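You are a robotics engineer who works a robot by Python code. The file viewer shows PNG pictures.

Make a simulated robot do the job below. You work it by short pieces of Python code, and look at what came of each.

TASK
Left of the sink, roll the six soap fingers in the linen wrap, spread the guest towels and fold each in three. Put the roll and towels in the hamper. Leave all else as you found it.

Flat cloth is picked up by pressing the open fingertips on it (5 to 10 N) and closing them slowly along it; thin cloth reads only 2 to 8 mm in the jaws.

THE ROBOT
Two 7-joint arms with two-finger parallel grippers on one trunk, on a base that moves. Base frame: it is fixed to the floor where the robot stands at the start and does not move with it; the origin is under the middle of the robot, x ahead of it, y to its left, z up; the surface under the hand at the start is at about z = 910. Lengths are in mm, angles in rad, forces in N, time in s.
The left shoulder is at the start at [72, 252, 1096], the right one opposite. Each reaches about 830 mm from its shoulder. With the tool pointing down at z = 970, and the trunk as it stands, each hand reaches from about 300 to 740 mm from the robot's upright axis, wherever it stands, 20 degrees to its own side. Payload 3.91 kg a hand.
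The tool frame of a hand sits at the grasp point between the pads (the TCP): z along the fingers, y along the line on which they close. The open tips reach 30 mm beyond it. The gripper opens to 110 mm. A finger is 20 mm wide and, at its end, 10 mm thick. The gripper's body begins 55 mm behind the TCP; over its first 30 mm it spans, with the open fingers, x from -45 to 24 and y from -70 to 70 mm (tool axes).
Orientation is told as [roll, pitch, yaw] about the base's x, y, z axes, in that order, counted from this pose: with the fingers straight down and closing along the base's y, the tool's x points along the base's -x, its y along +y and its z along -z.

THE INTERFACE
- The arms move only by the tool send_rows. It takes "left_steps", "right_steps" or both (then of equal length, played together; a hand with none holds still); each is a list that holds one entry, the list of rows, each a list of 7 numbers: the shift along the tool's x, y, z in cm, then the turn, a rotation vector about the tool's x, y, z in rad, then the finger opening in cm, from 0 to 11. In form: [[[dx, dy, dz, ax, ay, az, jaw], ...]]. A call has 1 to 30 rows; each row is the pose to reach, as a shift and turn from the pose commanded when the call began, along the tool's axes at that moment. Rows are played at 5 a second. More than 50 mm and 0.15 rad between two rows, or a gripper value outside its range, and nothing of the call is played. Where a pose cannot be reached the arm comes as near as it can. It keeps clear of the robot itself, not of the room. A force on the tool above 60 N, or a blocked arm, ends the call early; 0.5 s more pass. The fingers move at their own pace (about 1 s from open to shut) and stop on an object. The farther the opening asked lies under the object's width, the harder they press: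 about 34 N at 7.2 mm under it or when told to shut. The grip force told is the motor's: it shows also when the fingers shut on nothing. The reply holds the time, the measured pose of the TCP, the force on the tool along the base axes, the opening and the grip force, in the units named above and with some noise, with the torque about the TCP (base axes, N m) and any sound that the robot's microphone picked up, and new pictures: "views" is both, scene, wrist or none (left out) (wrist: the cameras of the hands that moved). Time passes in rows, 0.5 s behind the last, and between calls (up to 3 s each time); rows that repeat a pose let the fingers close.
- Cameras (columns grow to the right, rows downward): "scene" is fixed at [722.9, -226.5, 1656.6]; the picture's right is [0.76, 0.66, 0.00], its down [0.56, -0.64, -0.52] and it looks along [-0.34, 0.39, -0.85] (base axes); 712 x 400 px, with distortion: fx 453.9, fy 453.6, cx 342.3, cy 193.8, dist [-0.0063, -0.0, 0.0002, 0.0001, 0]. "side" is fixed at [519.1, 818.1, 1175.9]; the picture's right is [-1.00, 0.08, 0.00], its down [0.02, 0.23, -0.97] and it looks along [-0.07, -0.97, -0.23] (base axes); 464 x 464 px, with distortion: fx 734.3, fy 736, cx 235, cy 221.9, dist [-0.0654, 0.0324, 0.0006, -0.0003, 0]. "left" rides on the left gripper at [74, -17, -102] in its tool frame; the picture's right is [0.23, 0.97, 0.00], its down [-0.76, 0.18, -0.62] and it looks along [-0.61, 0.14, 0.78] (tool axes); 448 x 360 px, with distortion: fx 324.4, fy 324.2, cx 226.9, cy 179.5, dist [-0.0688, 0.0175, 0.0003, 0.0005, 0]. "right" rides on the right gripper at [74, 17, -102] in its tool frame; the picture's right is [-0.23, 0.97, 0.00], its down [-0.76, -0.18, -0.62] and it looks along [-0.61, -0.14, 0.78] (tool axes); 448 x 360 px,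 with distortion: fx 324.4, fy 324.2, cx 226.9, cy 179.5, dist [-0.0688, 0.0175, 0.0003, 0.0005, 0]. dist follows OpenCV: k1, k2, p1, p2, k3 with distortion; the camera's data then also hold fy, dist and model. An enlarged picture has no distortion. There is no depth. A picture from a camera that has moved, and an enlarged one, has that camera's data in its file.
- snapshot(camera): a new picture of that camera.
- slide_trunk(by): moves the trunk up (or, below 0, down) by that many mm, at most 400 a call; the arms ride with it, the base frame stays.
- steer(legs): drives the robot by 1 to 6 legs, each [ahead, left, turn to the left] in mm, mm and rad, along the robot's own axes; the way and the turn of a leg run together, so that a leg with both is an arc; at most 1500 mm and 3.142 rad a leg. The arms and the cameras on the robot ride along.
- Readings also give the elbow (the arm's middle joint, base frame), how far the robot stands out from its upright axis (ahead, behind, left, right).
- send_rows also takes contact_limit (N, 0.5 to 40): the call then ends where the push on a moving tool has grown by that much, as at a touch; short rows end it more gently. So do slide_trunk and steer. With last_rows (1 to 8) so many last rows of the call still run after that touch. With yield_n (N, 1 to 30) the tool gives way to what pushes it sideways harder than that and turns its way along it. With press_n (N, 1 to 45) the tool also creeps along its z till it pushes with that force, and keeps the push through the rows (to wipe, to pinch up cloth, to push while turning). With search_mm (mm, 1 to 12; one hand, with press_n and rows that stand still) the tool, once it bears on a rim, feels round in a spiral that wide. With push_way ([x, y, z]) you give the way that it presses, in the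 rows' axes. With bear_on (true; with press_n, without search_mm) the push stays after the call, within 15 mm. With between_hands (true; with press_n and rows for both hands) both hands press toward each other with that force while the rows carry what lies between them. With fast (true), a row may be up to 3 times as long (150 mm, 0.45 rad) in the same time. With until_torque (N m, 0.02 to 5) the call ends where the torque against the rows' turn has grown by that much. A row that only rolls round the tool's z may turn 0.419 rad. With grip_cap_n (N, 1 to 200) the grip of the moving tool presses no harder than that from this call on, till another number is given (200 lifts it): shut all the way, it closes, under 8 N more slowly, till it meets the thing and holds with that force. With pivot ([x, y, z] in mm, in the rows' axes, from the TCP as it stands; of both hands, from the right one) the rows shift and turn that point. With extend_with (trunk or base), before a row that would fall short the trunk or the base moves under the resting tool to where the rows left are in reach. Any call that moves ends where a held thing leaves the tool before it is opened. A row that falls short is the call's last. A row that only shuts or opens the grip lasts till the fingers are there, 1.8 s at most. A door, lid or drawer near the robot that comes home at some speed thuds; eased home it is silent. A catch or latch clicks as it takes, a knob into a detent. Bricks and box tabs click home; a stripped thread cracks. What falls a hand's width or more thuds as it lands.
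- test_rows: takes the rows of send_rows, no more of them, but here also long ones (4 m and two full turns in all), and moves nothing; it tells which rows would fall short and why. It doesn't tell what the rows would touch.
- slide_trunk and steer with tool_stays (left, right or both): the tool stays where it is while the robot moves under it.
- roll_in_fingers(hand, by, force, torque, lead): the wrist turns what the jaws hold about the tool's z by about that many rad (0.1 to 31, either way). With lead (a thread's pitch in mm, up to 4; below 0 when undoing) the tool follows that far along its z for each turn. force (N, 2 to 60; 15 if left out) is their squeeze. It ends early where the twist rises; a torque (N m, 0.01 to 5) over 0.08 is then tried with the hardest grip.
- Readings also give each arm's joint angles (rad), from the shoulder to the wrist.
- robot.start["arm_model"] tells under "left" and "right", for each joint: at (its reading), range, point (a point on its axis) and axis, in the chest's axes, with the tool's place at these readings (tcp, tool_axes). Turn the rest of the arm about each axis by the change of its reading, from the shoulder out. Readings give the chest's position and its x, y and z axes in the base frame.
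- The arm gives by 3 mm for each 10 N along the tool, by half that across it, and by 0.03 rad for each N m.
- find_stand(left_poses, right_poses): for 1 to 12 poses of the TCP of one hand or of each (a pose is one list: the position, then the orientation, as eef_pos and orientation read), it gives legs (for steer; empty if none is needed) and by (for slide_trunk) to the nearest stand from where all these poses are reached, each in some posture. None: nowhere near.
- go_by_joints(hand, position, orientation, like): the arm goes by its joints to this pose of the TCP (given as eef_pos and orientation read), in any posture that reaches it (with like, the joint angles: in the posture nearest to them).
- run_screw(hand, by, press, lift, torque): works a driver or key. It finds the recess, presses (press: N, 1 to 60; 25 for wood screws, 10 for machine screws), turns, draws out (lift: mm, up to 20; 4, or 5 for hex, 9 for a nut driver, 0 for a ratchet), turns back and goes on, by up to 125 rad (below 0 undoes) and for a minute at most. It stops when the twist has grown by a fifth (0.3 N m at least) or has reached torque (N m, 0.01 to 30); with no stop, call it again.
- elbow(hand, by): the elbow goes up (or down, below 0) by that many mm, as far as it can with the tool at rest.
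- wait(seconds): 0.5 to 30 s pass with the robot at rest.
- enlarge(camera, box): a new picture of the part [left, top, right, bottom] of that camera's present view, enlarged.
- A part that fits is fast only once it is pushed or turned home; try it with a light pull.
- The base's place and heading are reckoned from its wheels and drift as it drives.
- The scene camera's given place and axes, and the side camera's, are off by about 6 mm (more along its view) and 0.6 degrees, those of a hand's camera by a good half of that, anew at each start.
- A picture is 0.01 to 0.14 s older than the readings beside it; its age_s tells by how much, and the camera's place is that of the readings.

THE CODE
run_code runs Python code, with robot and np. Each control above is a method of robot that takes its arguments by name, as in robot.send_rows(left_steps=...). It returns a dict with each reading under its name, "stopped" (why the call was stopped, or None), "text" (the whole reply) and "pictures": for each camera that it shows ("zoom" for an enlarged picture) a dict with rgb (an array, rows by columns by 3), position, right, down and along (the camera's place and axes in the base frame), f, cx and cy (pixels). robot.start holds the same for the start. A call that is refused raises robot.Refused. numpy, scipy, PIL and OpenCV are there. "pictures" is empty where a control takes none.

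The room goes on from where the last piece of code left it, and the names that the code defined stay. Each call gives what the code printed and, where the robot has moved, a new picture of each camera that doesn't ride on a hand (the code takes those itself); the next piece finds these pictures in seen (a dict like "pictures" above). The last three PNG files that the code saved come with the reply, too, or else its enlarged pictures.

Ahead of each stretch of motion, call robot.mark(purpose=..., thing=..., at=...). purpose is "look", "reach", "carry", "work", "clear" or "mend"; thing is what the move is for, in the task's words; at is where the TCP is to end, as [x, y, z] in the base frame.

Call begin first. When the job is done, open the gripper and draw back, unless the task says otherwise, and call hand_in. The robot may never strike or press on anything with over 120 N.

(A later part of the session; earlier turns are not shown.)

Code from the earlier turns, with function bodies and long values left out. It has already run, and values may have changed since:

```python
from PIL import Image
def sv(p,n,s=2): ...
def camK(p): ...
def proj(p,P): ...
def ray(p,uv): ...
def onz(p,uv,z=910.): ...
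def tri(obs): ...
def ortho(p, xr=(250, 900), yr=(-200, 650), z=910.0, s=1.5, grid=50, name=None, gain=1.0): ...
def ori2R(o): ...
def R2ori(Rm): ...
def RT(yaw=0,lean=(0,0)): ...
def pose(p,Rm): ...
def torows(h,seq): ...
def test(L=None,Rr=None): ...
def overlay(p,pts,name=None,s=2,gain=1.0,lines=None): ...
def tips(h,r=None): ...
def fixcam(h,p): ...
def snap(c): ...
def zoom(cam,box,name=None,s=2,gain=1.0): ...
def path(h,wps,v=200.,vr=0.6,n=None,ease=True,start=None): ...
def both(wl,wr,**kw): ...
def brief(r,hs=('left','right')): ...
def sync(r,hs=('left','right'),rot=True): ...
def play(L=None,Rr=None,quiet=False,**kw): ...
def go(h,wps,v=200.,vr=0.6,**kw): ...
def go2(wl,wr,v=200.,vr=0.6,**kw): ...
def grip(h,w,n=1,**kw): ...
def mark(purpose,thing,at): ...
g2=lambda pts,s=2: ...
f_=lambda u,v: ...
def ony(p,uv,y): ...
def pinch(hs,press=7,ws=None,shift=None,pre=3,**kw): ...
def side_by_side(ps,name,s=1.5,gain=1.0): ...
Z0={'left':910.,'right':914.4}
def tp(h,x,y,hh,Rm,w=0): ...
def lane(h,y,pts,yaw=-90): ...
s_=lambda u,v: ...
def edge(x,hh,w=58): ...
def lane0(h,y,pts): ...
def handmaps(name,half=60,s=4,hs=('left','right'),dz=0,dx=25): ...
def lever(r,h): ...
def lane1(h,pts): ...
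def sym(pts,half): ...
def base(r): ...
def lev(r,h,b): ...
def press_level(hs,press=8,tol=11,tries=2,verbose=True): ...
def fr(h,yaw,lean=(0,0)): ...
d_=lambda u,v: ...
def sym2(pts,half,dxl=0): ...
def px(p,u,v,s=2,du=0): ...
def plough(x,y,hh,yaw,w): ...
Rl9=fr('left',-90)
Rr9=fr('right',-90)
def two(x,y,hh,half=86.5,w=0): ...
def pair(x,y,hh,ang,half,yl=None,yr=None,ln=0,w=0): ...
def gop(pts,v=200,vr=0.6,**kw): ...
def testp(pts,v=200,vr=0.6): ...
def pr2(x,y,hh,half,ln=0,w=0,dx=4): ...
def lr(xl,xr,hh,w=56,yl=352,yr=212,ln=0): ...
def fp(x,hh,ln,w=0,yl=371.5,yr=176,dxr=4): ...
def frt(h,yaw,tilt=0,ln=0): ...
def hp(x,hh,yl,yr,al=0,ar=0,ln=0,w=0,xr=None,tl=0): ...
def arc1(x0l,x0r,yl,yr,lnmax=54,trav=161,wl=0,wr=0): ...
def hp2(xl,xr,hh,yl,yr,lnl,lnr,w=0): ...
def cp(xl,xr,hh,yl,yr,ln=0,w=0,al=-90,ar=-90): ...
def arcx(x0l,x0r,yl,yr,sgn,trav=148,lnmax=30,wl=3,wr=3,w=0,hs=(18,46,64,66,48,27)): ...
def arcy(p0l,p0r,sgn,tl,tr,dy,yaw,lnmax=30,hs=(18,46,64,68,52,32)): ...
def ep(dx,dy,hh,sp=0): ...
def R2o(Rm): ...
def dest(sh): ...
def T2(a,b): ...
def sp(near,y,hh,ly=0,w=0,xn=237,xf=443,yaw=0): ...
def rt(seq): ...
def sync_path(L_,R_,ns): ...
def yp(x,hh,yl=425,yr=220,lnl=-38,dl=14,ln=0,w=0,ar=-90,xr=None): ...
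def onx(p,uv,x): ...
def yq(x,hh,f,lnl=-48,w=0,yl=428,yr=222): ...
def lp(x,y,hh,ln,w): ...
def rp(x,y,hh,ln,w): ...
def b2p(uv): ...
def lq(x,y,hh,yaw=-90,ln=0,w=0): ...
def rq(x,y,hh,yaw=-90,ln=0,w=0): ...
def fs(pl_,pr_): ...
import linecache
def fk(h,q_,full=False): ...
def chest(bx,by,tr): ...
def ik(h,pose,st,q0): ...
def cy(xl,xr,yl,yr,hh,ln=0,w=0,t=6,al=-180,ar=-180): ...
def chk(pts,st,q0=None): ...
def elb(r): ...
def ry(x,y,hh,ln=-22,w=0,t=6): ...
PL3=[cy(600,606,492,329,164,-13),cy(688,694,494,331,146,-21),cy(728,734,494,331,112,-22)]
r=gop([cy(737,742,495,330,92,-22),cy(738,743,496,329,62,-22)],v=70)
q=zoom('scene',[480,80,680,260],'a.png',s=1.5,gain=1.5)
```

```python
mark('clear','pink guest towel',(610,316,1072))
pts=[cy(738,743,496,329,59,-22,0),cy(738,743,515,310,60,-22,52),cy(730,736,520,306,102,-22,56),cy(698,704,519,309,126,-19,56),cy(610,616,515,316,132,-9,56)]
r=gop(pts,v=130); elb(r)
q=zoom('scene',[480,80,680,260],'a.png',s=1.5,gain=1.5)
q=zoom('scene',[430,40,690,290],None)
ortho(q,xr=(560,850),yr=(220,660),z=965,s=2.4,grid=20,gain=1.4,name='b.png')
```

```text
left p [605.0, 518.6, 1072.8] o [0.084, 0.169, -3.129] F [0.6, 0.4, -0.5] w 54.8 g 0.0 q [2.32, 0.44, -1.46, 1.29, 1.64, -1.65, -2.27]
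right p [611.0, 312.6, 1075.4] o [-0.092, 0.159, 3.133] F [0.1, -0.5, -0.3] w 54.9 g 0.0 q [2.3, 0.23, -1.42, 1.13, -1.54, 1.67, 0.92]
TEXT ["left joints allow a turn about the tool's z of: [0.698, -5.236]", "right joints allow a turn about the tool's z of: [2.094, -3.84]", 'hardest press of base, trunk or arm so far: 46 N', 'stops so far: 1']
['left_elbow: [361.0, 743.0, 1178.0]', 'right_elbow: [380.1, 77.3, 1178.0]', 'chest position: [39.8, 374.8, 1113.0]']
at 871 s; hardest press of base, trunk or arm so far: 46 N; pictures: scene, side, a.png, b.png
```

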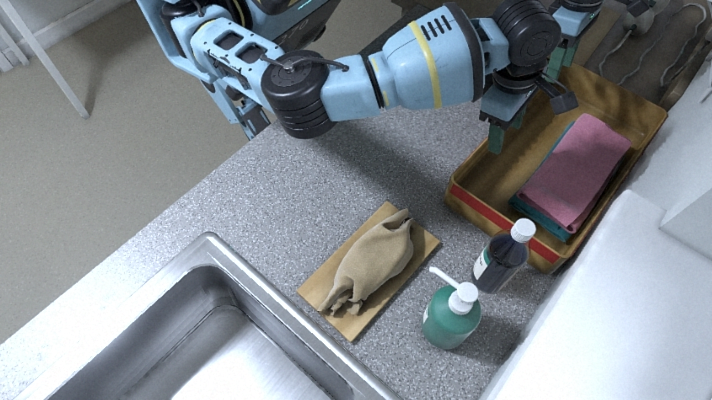

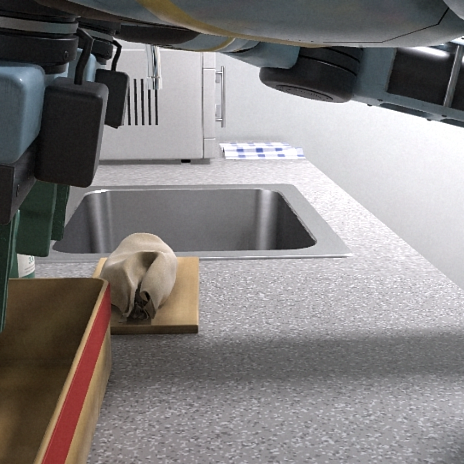

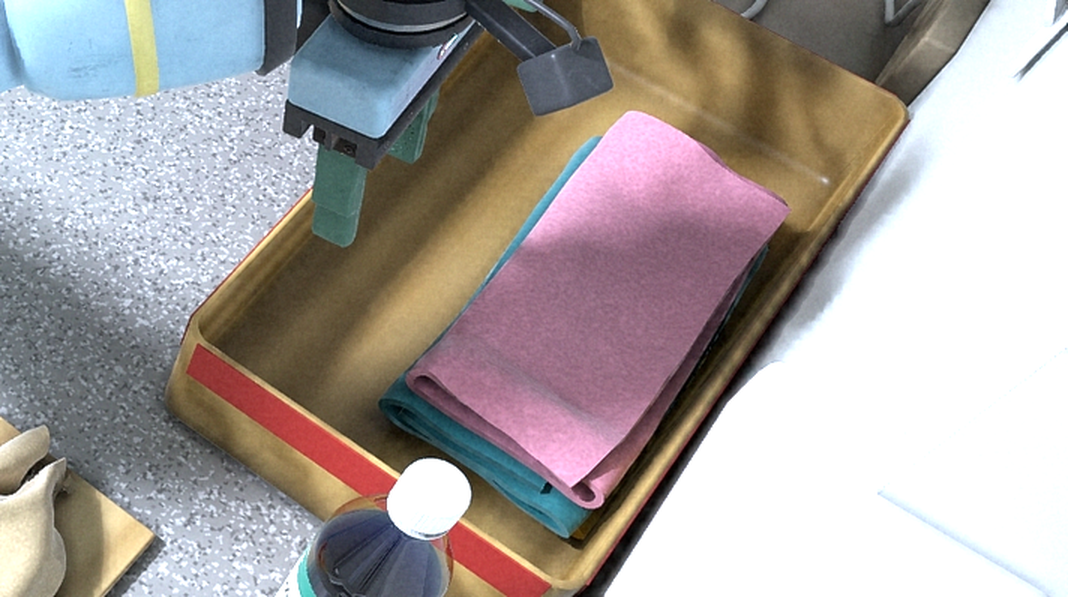

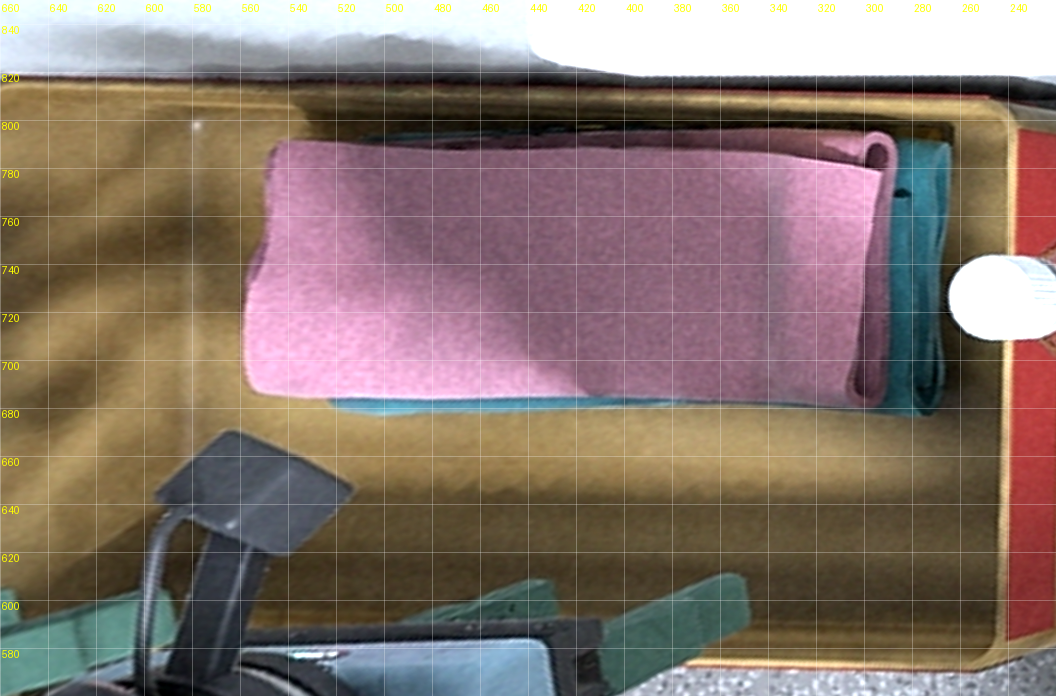

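```python
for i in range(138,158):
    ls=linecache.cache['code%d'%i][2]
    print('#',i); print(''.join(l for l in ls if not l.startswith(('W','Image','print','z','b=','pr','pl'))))
q=zoom('scene',[290,190,450,340],'a.png',s=1.6,gain=1.1)
z=zoom('side',[80,215,200,335],'c.png',s=1.6)
```

```text
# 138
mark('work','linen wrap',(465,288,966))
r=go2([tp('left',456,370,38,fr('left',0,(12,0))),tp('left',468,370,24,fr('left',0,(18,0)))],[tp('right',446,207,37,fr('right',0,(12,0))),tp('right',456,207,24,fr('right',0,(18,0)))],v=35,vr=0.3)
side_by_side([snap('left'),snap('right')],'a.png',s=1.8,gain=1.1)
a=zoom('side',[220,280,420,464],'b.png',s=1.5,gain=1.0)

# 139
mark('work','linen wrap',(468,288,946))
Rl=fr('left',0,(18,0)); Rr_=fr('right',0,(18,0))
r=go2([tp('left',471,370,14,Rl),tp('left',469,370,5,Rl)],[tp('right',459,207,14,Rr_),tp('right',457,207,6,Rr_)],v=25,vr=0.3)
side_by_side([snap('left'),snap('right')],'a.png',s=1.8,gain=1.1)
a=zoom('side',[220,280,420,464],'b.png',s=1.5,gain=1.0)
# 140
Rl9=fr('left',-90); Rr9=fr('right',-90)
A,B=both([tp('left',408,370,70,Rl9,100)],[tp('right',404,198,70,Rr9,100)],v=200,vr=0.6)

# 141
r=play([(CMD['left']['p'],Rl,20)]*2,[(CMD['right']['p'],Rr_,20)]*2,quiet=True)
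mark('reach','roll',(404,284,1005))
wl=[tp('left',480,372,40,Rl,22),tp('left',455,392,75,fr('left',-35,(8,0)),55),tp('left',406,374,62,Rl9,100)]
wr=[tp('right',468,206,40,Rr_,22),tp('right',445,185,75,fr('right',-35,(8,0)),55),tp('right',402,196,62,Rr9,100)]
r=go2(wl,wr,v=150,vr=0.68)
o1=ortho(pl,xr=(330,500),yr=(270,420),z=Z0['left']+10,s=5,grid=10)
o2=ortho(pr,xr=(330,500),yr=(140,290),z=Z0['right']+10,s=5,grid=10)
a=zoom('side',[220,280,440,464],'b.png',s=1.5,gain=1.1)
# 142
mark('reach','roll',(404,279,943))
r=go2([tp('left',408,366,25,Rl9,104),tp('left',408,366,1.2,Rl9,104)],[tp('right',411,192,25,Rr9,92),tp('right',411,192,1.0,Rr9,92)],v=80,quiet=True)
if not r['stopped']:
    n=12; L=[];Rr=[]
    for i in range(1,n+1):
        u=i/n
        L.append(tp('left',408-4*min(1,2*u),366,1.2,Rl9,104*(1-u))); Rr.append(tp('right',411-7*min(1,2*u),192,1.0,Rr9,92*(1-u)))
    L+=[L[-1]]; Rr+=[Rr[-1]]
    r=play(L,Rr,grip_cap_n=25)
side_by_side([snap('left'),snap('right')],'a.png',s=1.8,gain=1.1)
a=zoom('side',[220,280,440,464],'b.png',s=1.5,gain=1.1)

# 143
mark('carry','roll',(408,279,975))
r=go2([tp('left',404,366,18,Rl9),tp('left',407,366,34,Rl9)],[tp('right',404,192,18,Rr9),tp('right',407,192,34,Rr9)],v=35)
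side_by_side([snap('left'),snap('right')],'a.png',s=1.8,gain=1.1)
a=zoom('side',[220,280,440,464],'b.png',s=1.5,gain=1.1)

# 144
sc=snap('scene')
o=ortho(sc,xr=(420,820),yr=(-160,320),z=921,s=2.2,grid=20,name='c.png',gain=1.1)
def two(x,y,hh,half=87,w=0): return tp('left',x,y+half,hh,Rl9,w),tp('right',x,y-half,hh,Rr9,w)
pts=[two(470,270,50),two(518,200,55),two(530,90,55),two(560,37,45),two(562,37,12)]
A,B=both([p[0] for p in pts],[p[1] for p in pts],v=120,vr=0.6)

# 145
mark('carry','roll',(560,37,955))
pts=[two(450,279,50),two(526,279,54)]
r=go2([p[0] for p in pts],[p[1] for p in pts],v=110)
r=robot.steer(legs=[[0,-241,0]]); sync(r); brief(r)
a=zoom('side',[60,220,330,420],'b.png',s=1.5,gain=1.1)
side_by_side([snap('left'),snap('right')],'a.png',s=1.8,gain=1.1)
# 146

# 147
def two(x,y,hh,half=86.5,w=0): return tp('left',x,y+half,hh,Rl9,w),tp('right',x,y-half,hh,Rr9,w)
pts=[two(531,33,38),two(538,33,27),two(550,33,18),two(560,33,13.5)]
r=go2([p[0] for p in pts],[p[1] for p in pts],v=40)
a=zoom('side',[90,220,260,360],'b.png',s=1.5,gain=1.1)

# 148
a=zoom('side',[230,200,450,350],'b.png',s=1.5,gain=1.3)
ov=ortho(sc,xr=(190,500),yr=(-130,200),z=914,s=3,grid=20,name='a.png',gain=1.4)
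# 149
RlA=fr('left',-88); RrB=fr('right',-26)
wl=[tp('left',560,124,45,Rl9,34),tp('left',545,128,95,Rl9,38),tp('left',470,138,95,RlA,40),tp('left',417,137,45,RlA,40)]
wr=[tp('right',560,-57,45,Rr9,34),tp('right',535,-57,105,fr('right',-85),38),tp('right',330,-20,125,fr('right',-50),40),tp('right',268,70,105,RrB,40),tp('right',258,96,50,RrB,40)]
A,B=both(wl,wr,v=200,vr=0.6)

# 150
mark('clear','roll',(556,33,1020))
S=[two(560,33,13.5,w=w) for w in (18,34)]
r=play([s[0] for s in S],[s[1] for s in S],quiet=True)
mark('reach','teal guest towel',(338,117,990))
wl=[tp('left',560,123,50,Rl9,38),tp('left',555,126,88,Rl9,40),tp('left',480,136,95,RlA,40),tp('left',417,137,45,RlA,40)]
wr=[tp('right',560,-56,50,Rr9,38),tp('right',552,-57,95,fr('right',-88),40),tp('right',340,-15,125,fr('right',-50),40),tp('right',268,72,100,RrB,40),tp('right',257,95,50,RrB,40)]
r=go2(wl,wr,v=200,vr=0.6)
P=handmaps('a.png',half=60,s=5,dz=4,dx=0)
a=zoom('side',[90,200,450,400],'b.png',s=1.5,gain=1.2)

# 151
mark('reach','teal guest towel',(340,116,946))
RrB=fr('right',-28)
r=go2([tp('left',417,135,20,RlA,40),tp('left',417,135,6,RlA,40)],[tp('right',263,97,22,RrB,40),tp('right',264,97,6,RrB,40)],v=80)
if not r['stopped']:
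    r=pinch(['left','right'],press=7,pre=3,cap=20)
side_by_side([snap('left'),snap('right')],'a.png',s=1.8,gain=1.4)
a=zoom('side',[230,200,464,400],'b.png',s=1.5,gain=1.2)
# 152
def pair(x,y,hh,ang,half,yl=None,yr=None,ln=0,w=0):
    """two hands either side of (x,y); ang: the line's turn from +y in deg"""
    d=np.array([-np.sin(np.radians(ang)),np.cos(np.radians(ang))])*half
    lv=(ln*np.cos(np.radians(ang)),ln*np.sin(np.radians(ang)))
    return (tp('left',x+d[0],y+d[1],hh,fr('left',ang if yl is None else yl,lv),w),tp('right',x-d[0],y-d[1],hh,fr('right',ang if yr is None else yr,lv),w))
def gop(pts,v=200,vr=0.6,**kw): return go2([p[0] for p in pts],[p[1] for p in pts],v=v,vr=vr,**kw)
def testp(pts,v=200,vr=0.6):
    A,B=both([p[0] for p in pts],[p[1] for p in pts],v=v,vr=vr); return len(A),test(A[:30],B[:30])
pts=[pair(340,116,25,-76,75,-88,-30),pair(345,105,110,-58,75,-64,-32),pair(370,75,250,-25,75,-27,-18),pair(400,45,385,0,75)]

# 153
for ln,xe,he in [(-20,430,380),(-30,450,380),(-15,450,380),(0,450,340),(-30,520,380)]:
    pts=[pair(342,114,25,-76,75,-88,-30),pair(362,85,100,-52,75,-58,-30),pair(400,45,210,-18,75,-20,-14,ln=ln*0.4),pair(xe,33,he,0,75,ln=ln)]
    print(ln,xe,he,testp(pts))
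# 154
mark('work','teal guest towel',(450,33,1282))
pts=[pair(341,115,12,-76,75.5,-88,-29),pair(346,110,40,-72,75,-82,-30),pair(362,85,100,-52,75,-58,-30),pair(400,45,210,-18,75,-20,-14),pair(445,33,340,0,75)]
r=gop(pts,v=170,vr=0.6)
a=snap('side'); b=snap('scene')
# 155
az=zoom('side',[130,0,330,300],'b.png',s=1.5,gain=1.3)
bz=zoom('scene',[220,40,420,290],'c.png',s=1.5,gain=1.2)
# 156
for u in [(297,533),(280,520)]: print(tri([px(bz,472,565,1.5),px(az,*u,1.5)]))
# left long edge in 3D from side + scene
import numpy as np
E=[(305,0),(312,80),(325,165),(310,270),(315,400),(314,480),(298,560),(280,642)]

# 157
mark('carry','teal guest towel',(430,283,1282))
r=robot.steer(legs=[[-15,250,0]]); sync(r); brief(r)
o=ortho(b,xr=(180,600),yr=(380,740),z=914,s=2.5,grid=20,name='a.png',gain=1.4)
at 871 s; hardest press of base, trunk or arm so far: 46 N; pictures: a.png, c.png
```

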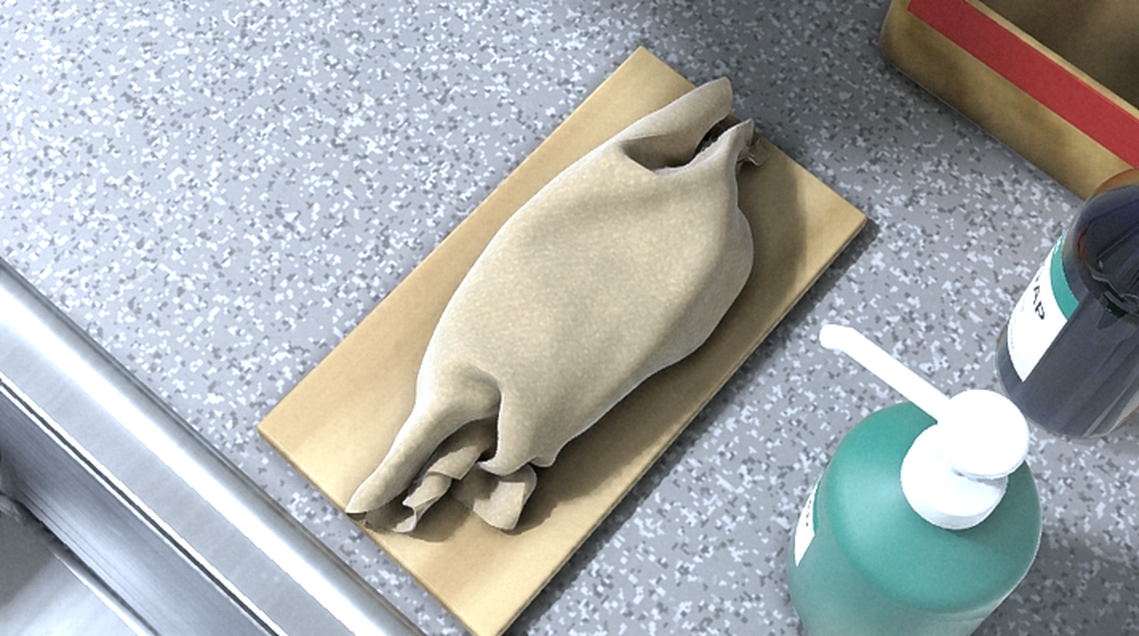

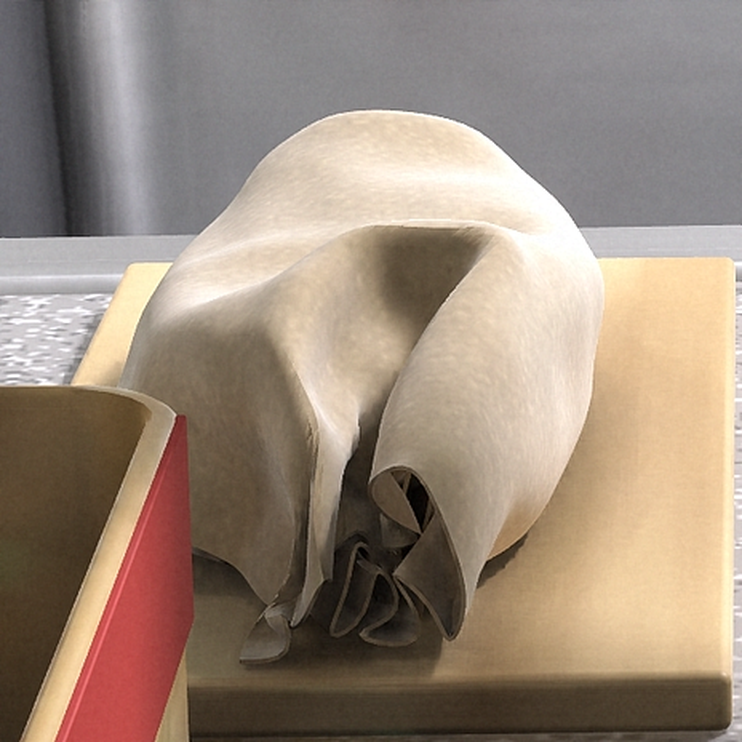

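```python
def tw(xl,xr,yl,yr,hh,wl=0,wr=None): return (tp('left',xl,yl,hh,Rl9,wl),tp('right',xr,yr,hh,Rr9,wl if wr is None else wr))
for by in (70,45):
    dy=375-by
    pts=[cy(565,571,120+dy+35,-53+dy+25,130,-3,64,3,-135,-135),tw(540,545,120+dy,-53+dy,118,74,84)]
    print(by,testp(pts+[tw(558,572,120+dy,-53+dy,11,74,84)],v=200,vr=0.7))
ortho(q,xr=(490,640),yr=(-110,180),z=930,s=3.8,grid=20,gain=1.0,name='b.png')
```

```text
70 (17, 'every row is in reach')
45 (17, 'every row is in reach')
at 871 s; hardest press of base, trunk or arm so far: 46 N; pictures: scene, side, b.png
```

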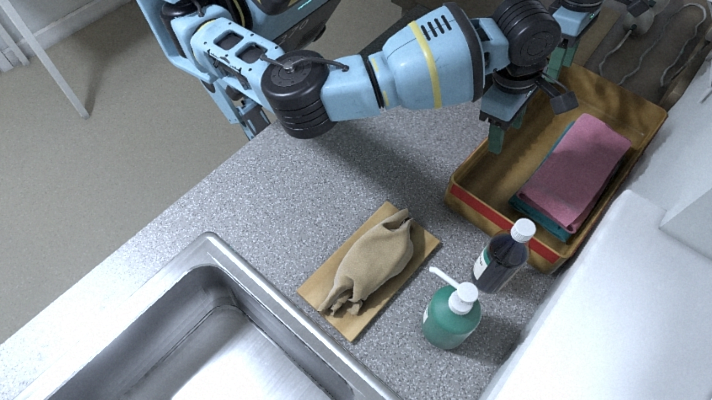

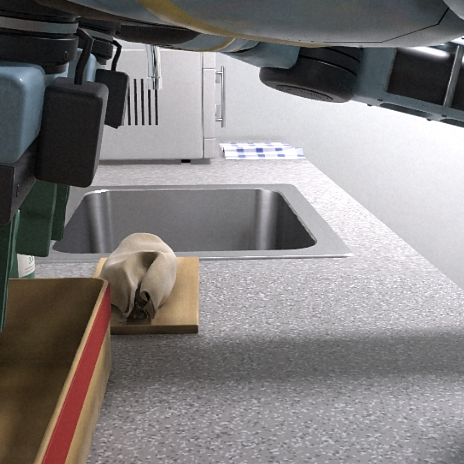

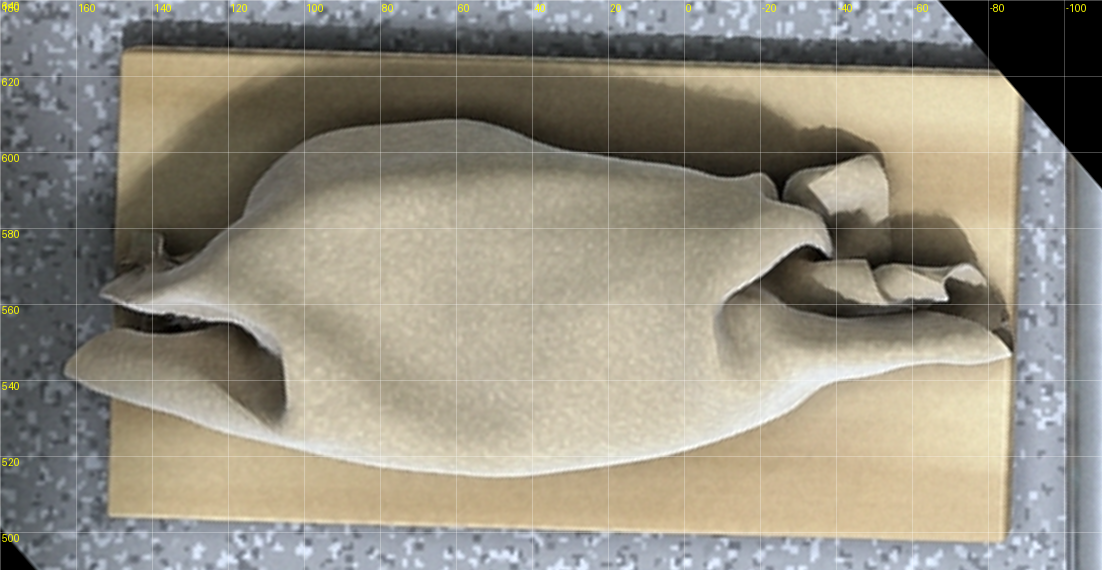

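```python
mark('reach','roll',(570,-50,1030))
dy=305
pts=[cy(565,571,120+dy+35,-50+dy+25,130,-3,64,3,-135,-135),tw(540,545,120+dy,-50+dy,118,74,84)]
r=gop(pts,v=200,vr=0.7); elb(r)
r=robot.steer(legs=[[0,-305,0]]); sync(r,rot=False); brief(r); elb(r); print([l for l in r['text'].split('\n') if l.startswith('robot x')])
assert not r['stopped']
r=gop([tw(555,570,120,-50,84,74,84)],v=120); elb(r)
handmaps('a.png',half=65,s=5,dz=25,dx=0)
pr=snap('right'); pl=snap('left')
W=Image.new('RGB',(896*2,720))
W.paste(Image.fromarray(pl['rgb']).resize((896,720),Image.LANCZOS),(0,0)); W.paste(Image.fromarray(pr['rgb']).resize((896,720),Image.LANCZOS),(896,0)); W.save('b.png')
```

```text
left p [540.7, 424.6, 1058.8] o [0.005, 0.023, -1.569] F [0.2, -0.1, -0.8] w 74.8 g 0.2 q [2.37, 0.23, -1.56, 1.31, 1.8, -1.74, -0.48]
right p [544.9, 254.6, 1062.6] o [-0.002, -0.014, -1.569] F [0.2, -0.2, 0.0] w 82.7 g 0.0 q [2.34, 0.42, -1.49, 1.41, -1.38, 1.79, -0.55]
TEXT ["left joints allow a turn about the tool's z of: [2.443, -3.84]", "right joints allow a turn about the tool's z of: [3.665, -2.443]", 'hardest press of base, trunk or arm so far: 46 N', 'stops so far: 1']
['left_elbow: [374.0, 675.9, 1195.8]', 'right_elbow: [364.1, 16.7, 1183.0]', 'chest position: [40.0, 375.1, 1112.2]']
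left p [540.2, 122.2, 1058.6] o [0.005, 0.021, -1.564] F [0.2, -0.1, -0.6] w 74.8 g 0.0 q [2.37, 0.23, -1.56, 1.31, 1.8, -1.74, -0.48]
right p [545.0, -47.7, 1062.7] o [-0.004, -0.012, -1.569] F [0.0, -0.4, 0.1] w 82.7 g 0.1 q [2.34, 0.42, -1.49, 1.41, -1.38, 1.79, -0.55]
TEXT ['hardest press of base, trunk or arm so far: 46 N', 'stops so far: 1']
['left_elbow: [374.1, 373.9, 1196.1]', 'right_elbow: [365.0, -285.1, 1181.9]', 'chest position: [39.9, 72.6, 1112.2]']
['robot x, y, heading: [-15.0, 68.1, 0.007]']
left p [555.5, 120.3, 1024.5] o [0.005, 0.019, -1.564] F [0.0, 0.0, -0.4] w 74.8 g 0.0 q [2.31, 0.22, -1.57, 1.27, 1.75, -1.69, -0.51]
right p [569.8, -49.3, 1027.8] o [-0.003, -0.014, -1.569] F [0.0, -0.3, -0.2] w 82.7 g 0.0 q [2.28, 0.39, -1.52, 1.32, -1.43, 1.74, -0.62]
TEXT ["left joints allow a turn about the tool's z of: [2.443, -3.84]", "right joints allow a turn about the tool's z of: [3.665, -2.269]", 'hardest press of base, trunk or arm so far: 46 N', 'stops so far: 1']
['left_elbow: [380.0, 368.0, 1176.0]', 'right_elbow: [372.0, -276.0, 1164.2]', 'chest position: [39.6, 73.0, 1112.2]']
at 878 s; hardest press of base, trunk or arm so far: 46 N; pictures: scene, side, a.png, b.png
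```

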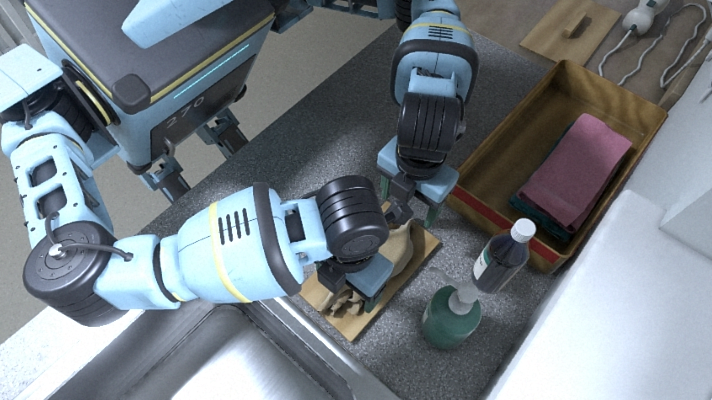

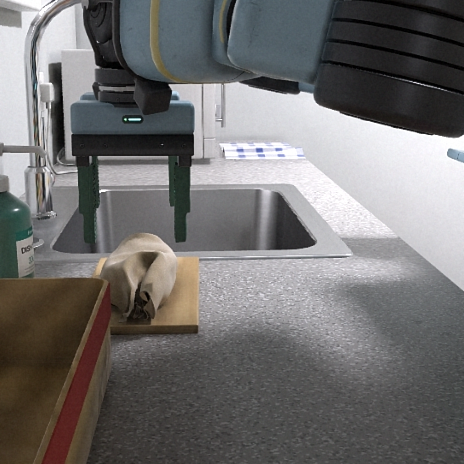

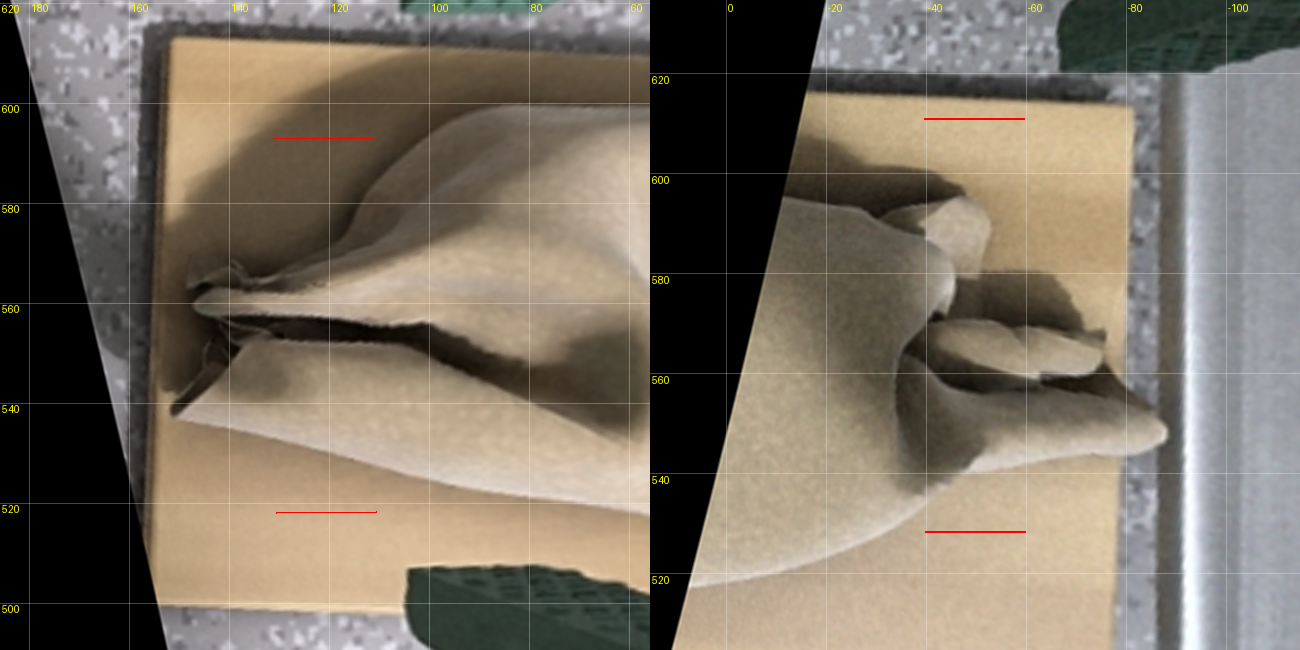

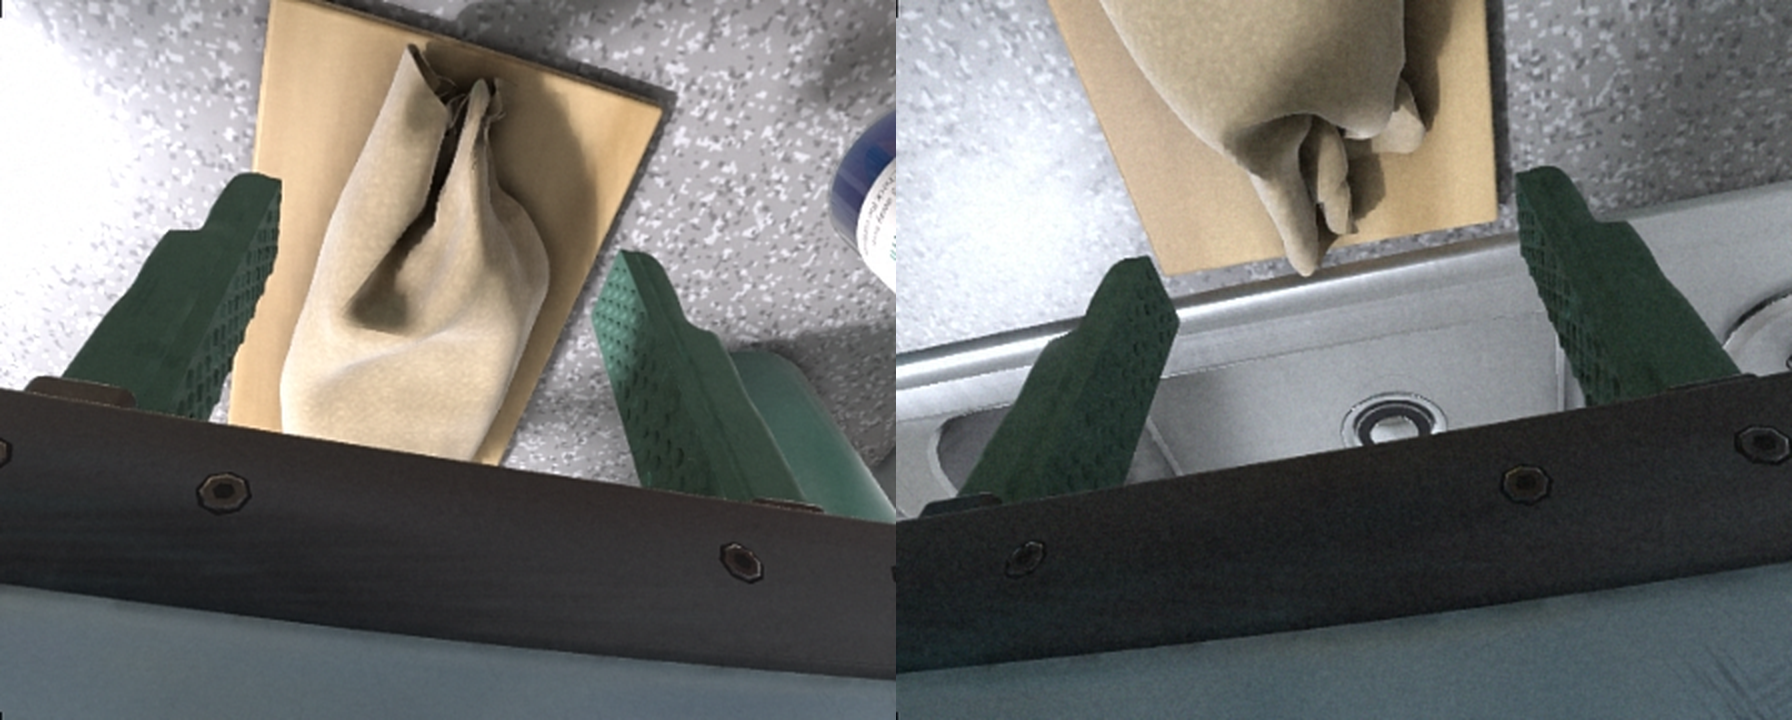

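```python
r=gop([tw(555,568,120,-49,30,74,82),tw(555,568,120,-49,12.5,74,82)],v=80,contact_limit=6)
print(tips('left')[:,2]-Z0['left'],tips('right')[:,2]-Z0['right'])
z=zoom('side',[50,190,230,370],'c.png',s=1.6)
pr=snap('right'); pl=snap('left')
W=Image.new('RGB',(896*2,720))
W.paste(Image.fromarray(pl['rgb']).resize((896,720),Image.LANCZOS),(0,0)); W.paste(Image.fromarray(pr['rgb']).resize((896,720),Image.LANCZOS),(896,0)); W.save('b.png')
```

```text
left p [556.1, 120.5, 952.8] o [0.007, 0.019, -1.564] F [0.4, -0.2, -0.5] w 74.8 g 0.1 q [2.21, 0.24, -1.63, 1.33, 1.68, -1.58, -0.48]
right p [567.6, -48.4, 957.1] o [-0.002, -0.014, -1.571] F [0.0, -0.3, -0.1] w 82.7 g 0.0 q [2.17, 0.42, -1.56, 1.4, -1.51, 1.64, -0.58]
TEXT ["left joints allow a turn about the tool's z of: [2.443, -3.491]", "right joints allow a turn about the tool's z of: [3.491, -2.269]", 'hardest press of base, trunk or arm so far: 46 N', 'stops so far: 1']
[13.26 12.73 12.88 12.35] [12.48 12.65 12.76 12.93]
at 882 s; hardest press of base, trunk or arm so far: 46 N; pictures: scene, side, c.png, b.png
```

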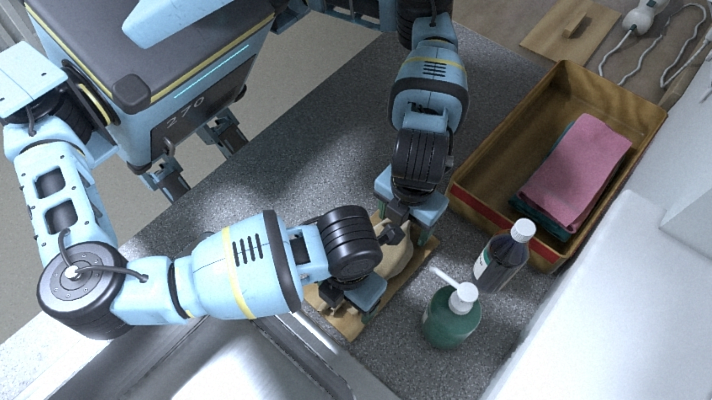

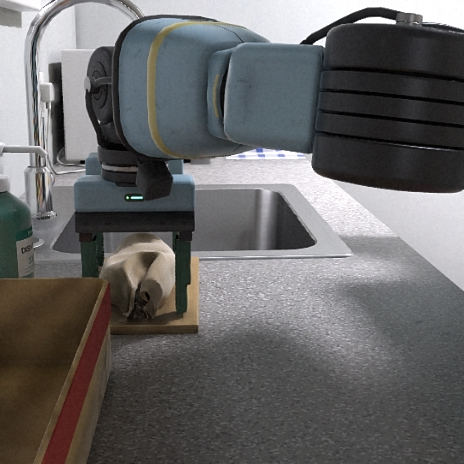

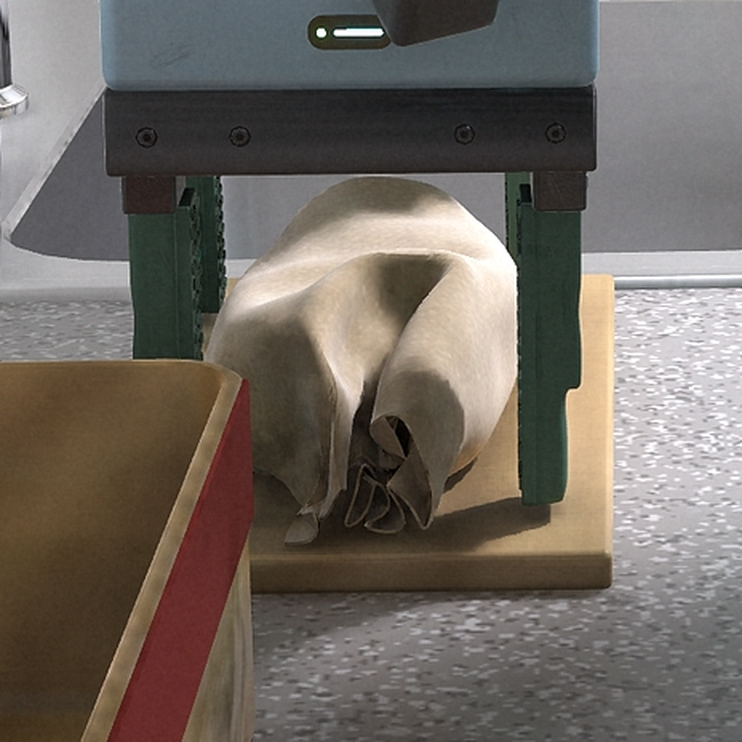

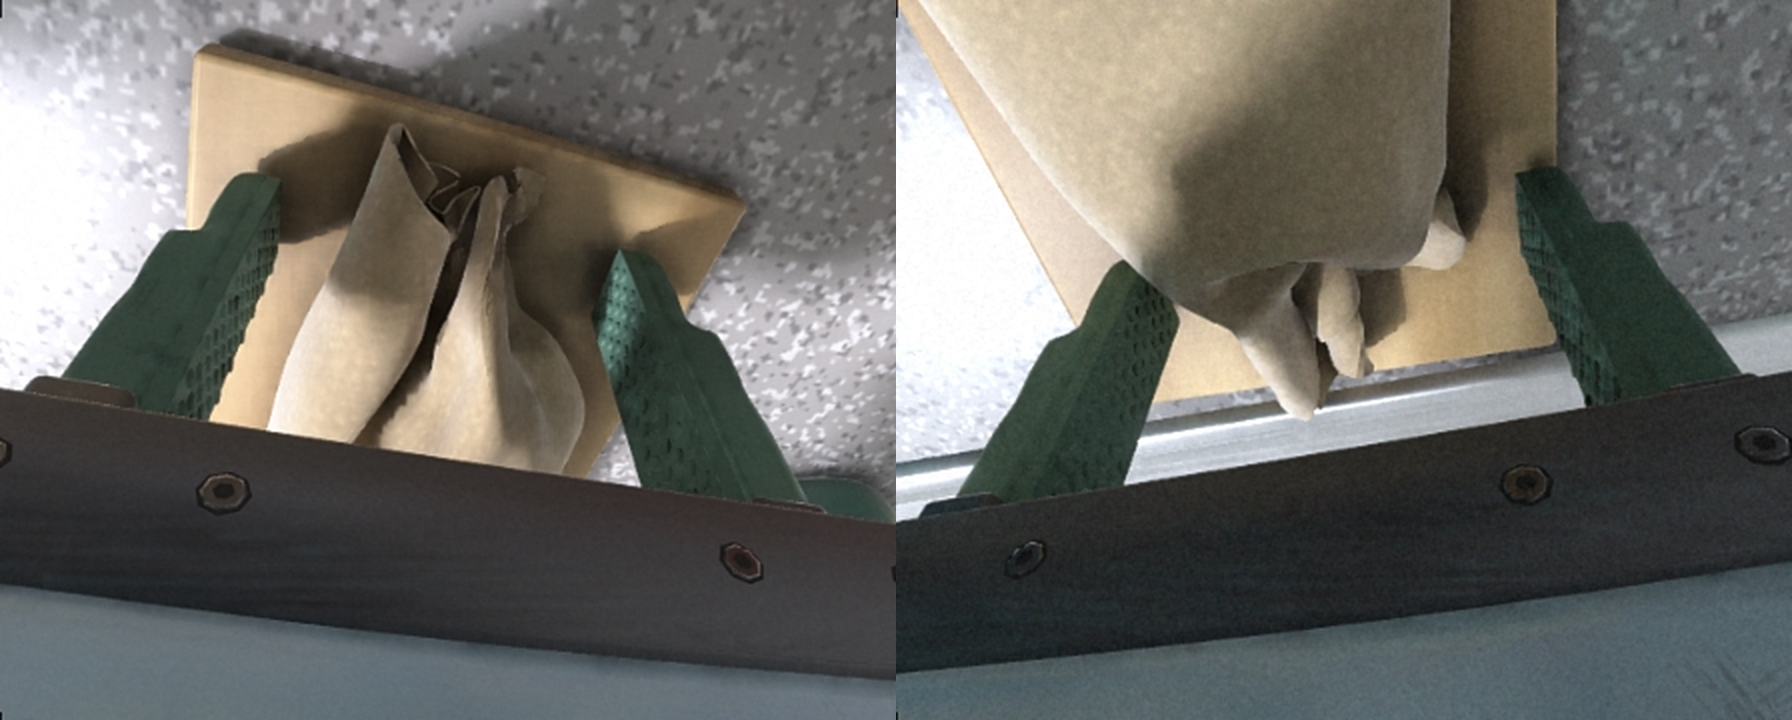

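```python
n=10; S=[tw(555-1*i/n,568-6*min(1,1.5*i/n),120,-49,11.8,74*(1-i/n),82*(1-i/n)) for i in range(1,n+1)]; S+=[S[-1]]*2
r=play([s[0] for s in S],[s[1] for s in S],grip_cap_n=25)
z=zoom('side',[50,190,230,370],'c.png',s=1.6)
pr=snap('right'); pl=snap('left')
W=Image.new('RGB',(896*2,720))
W.paste(Image.fromarray(pl['rgb']).resize((896,720),Image.LANCZOS),(0,0)); W.paste(Image.fromarray(pr['rgb']).resize((896,720),Image.LANCZOS),(896,0)); W.save('b.png')
q=zoom('scene',[290,190,450,340],'a.png',s=1.4,gain=1.3)
```

```text
left p [554.5, 120.2, 952.4] o [0.007, 0.018, -1.564] F [0.3, -0.9, -0.4] w 5.3 g 20.8 q [2.21, 0.24, -1.63, 1.34, 1.68, -1.58, -0.47]
right p [561.1, -48.4, 956.1] o [0.0, -0.012, -1.571] F [0.2, 0.7, 0.1] w 5.1 g 21.4 q [2.17, 0.43, -1.56, 1.44, -1.51, 1.63, -0.56]
TEXT ["left joints allow a turn about the tool's z of: [2.443, -3.491]", "right joints allow a turn about the tool's z of: [3.491, -2.443]", 'hardest press of base, trunk or arm so far: 46 N', 'stops so far: 1']
at 896 s; hardest press of base, trunk or arm so far: 46 N; pictures: scene, side, c.png, b.png, a.png
```

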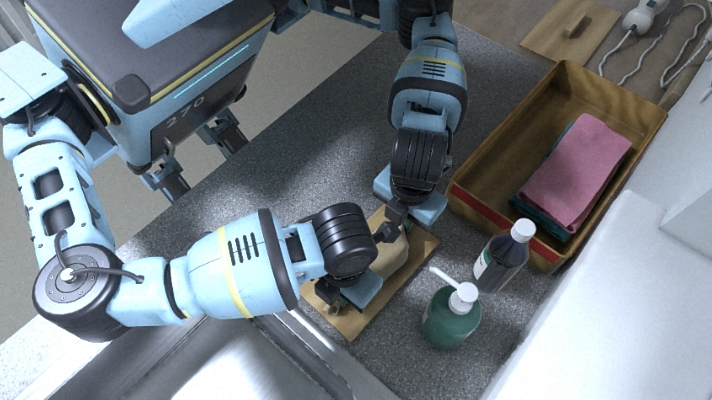

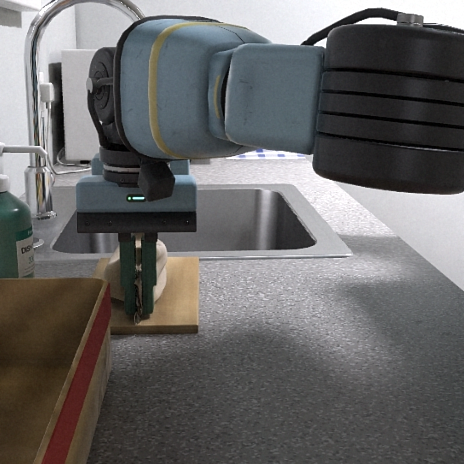

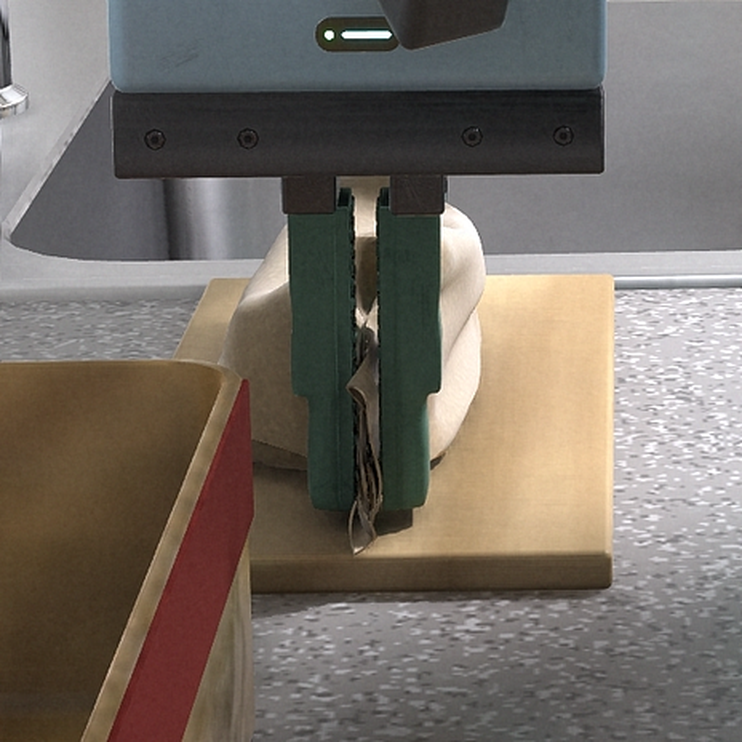

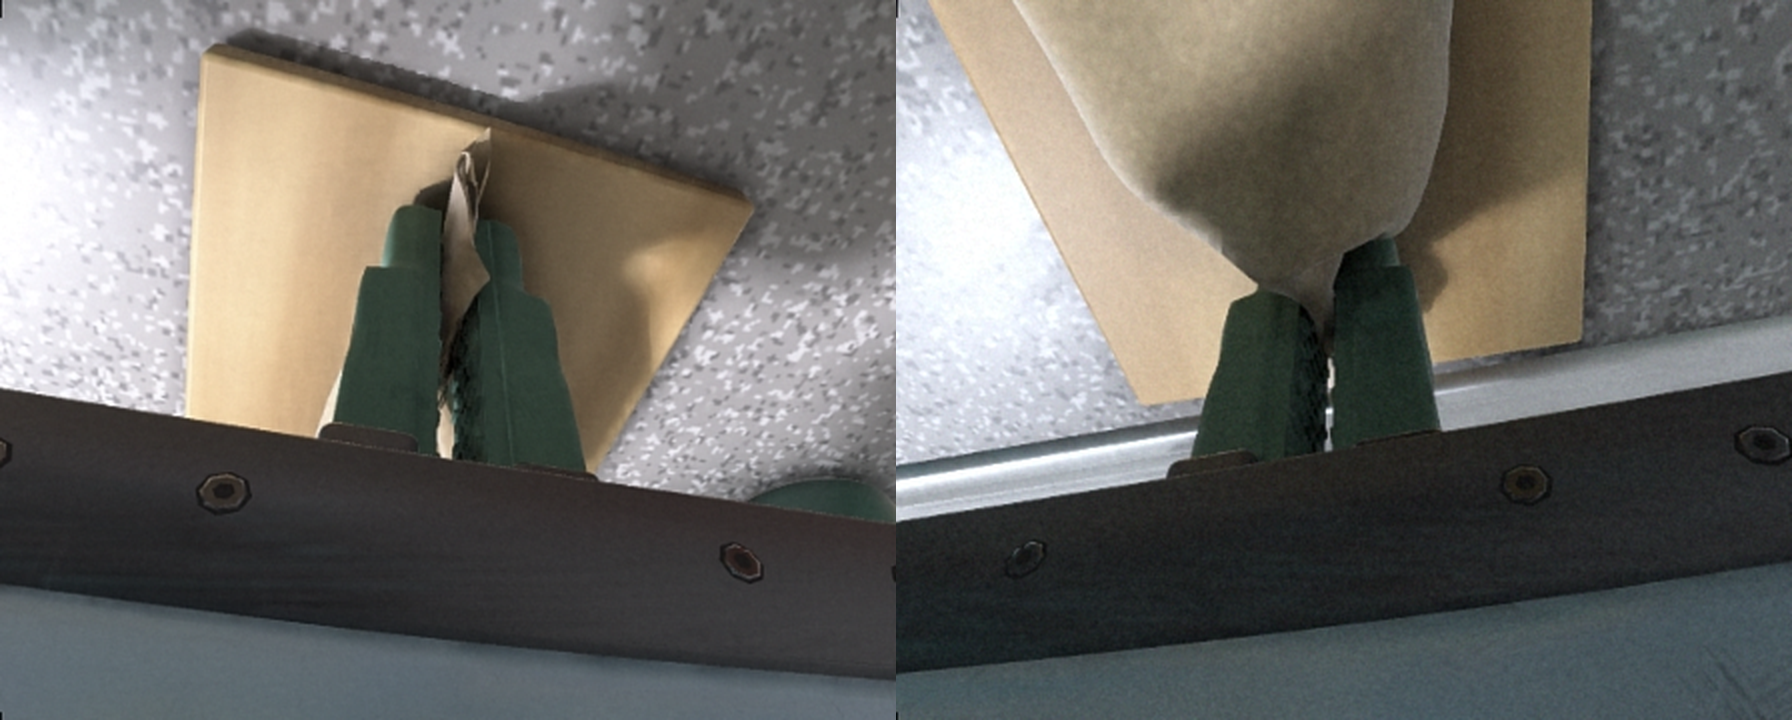

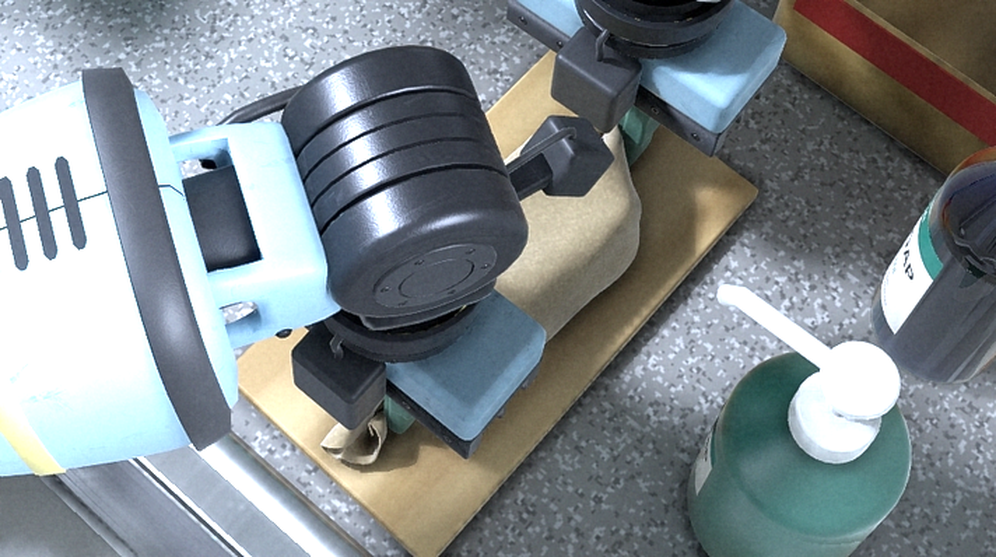

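```python
mark('carry','roll',(632,430,955))
r=gop([tw(554,561,120,-49,28),tw(552,558,120,-49,52)],v=40)
z=zoom('side',[50,170,230,350],'c.png',s=1.6)
pr=snap('right'); pl=snap('left')
W=Image.new('RGB',(896*2,720))
W.paste(Image.fromarray(pl['rgb']).resize((896,720),Image.LANCZOS),(0,0)); W.paste(Image.fromarray(pr['rgb']).resize((896,720),Image.LANCZOS),(896,0)); W.save('b.png')
q=zoom('scene',[290,180,450,330],'a.png',s=1.4,gain=1.3)
```

```text
left p [552.6, 119.9, 992.0] o [0.007, 0.018, -1.564] F [0.0, -0.9, -1.4] w 5.3 g 20.3 q [2.26, 0.23, -1.61, 1.32, 1.72, -1.63, -0.48]
right p [557.5, -48.6, 996.2] o [0.0, -0.012, -1.571] F [0.2, 0.7, -0.9] w 5.1 g 21.9 q [2.22, 0.43, -1.53, 1.43, -1.47, 1.7, -0.56]
TEXT ["left joints allow a turn about the tool's z of: [2.443, -3.491]", "right joints allow a turn about the tool's z of: [3.491, -2.443]", 'hardest press of base, trunk or arm so far: 46 N', 'stops so far: 1']
at 899 s; hardest press of base, trunk or arm so far: 46 N; pictures: scene, side, c.png, b.png, a.png
```

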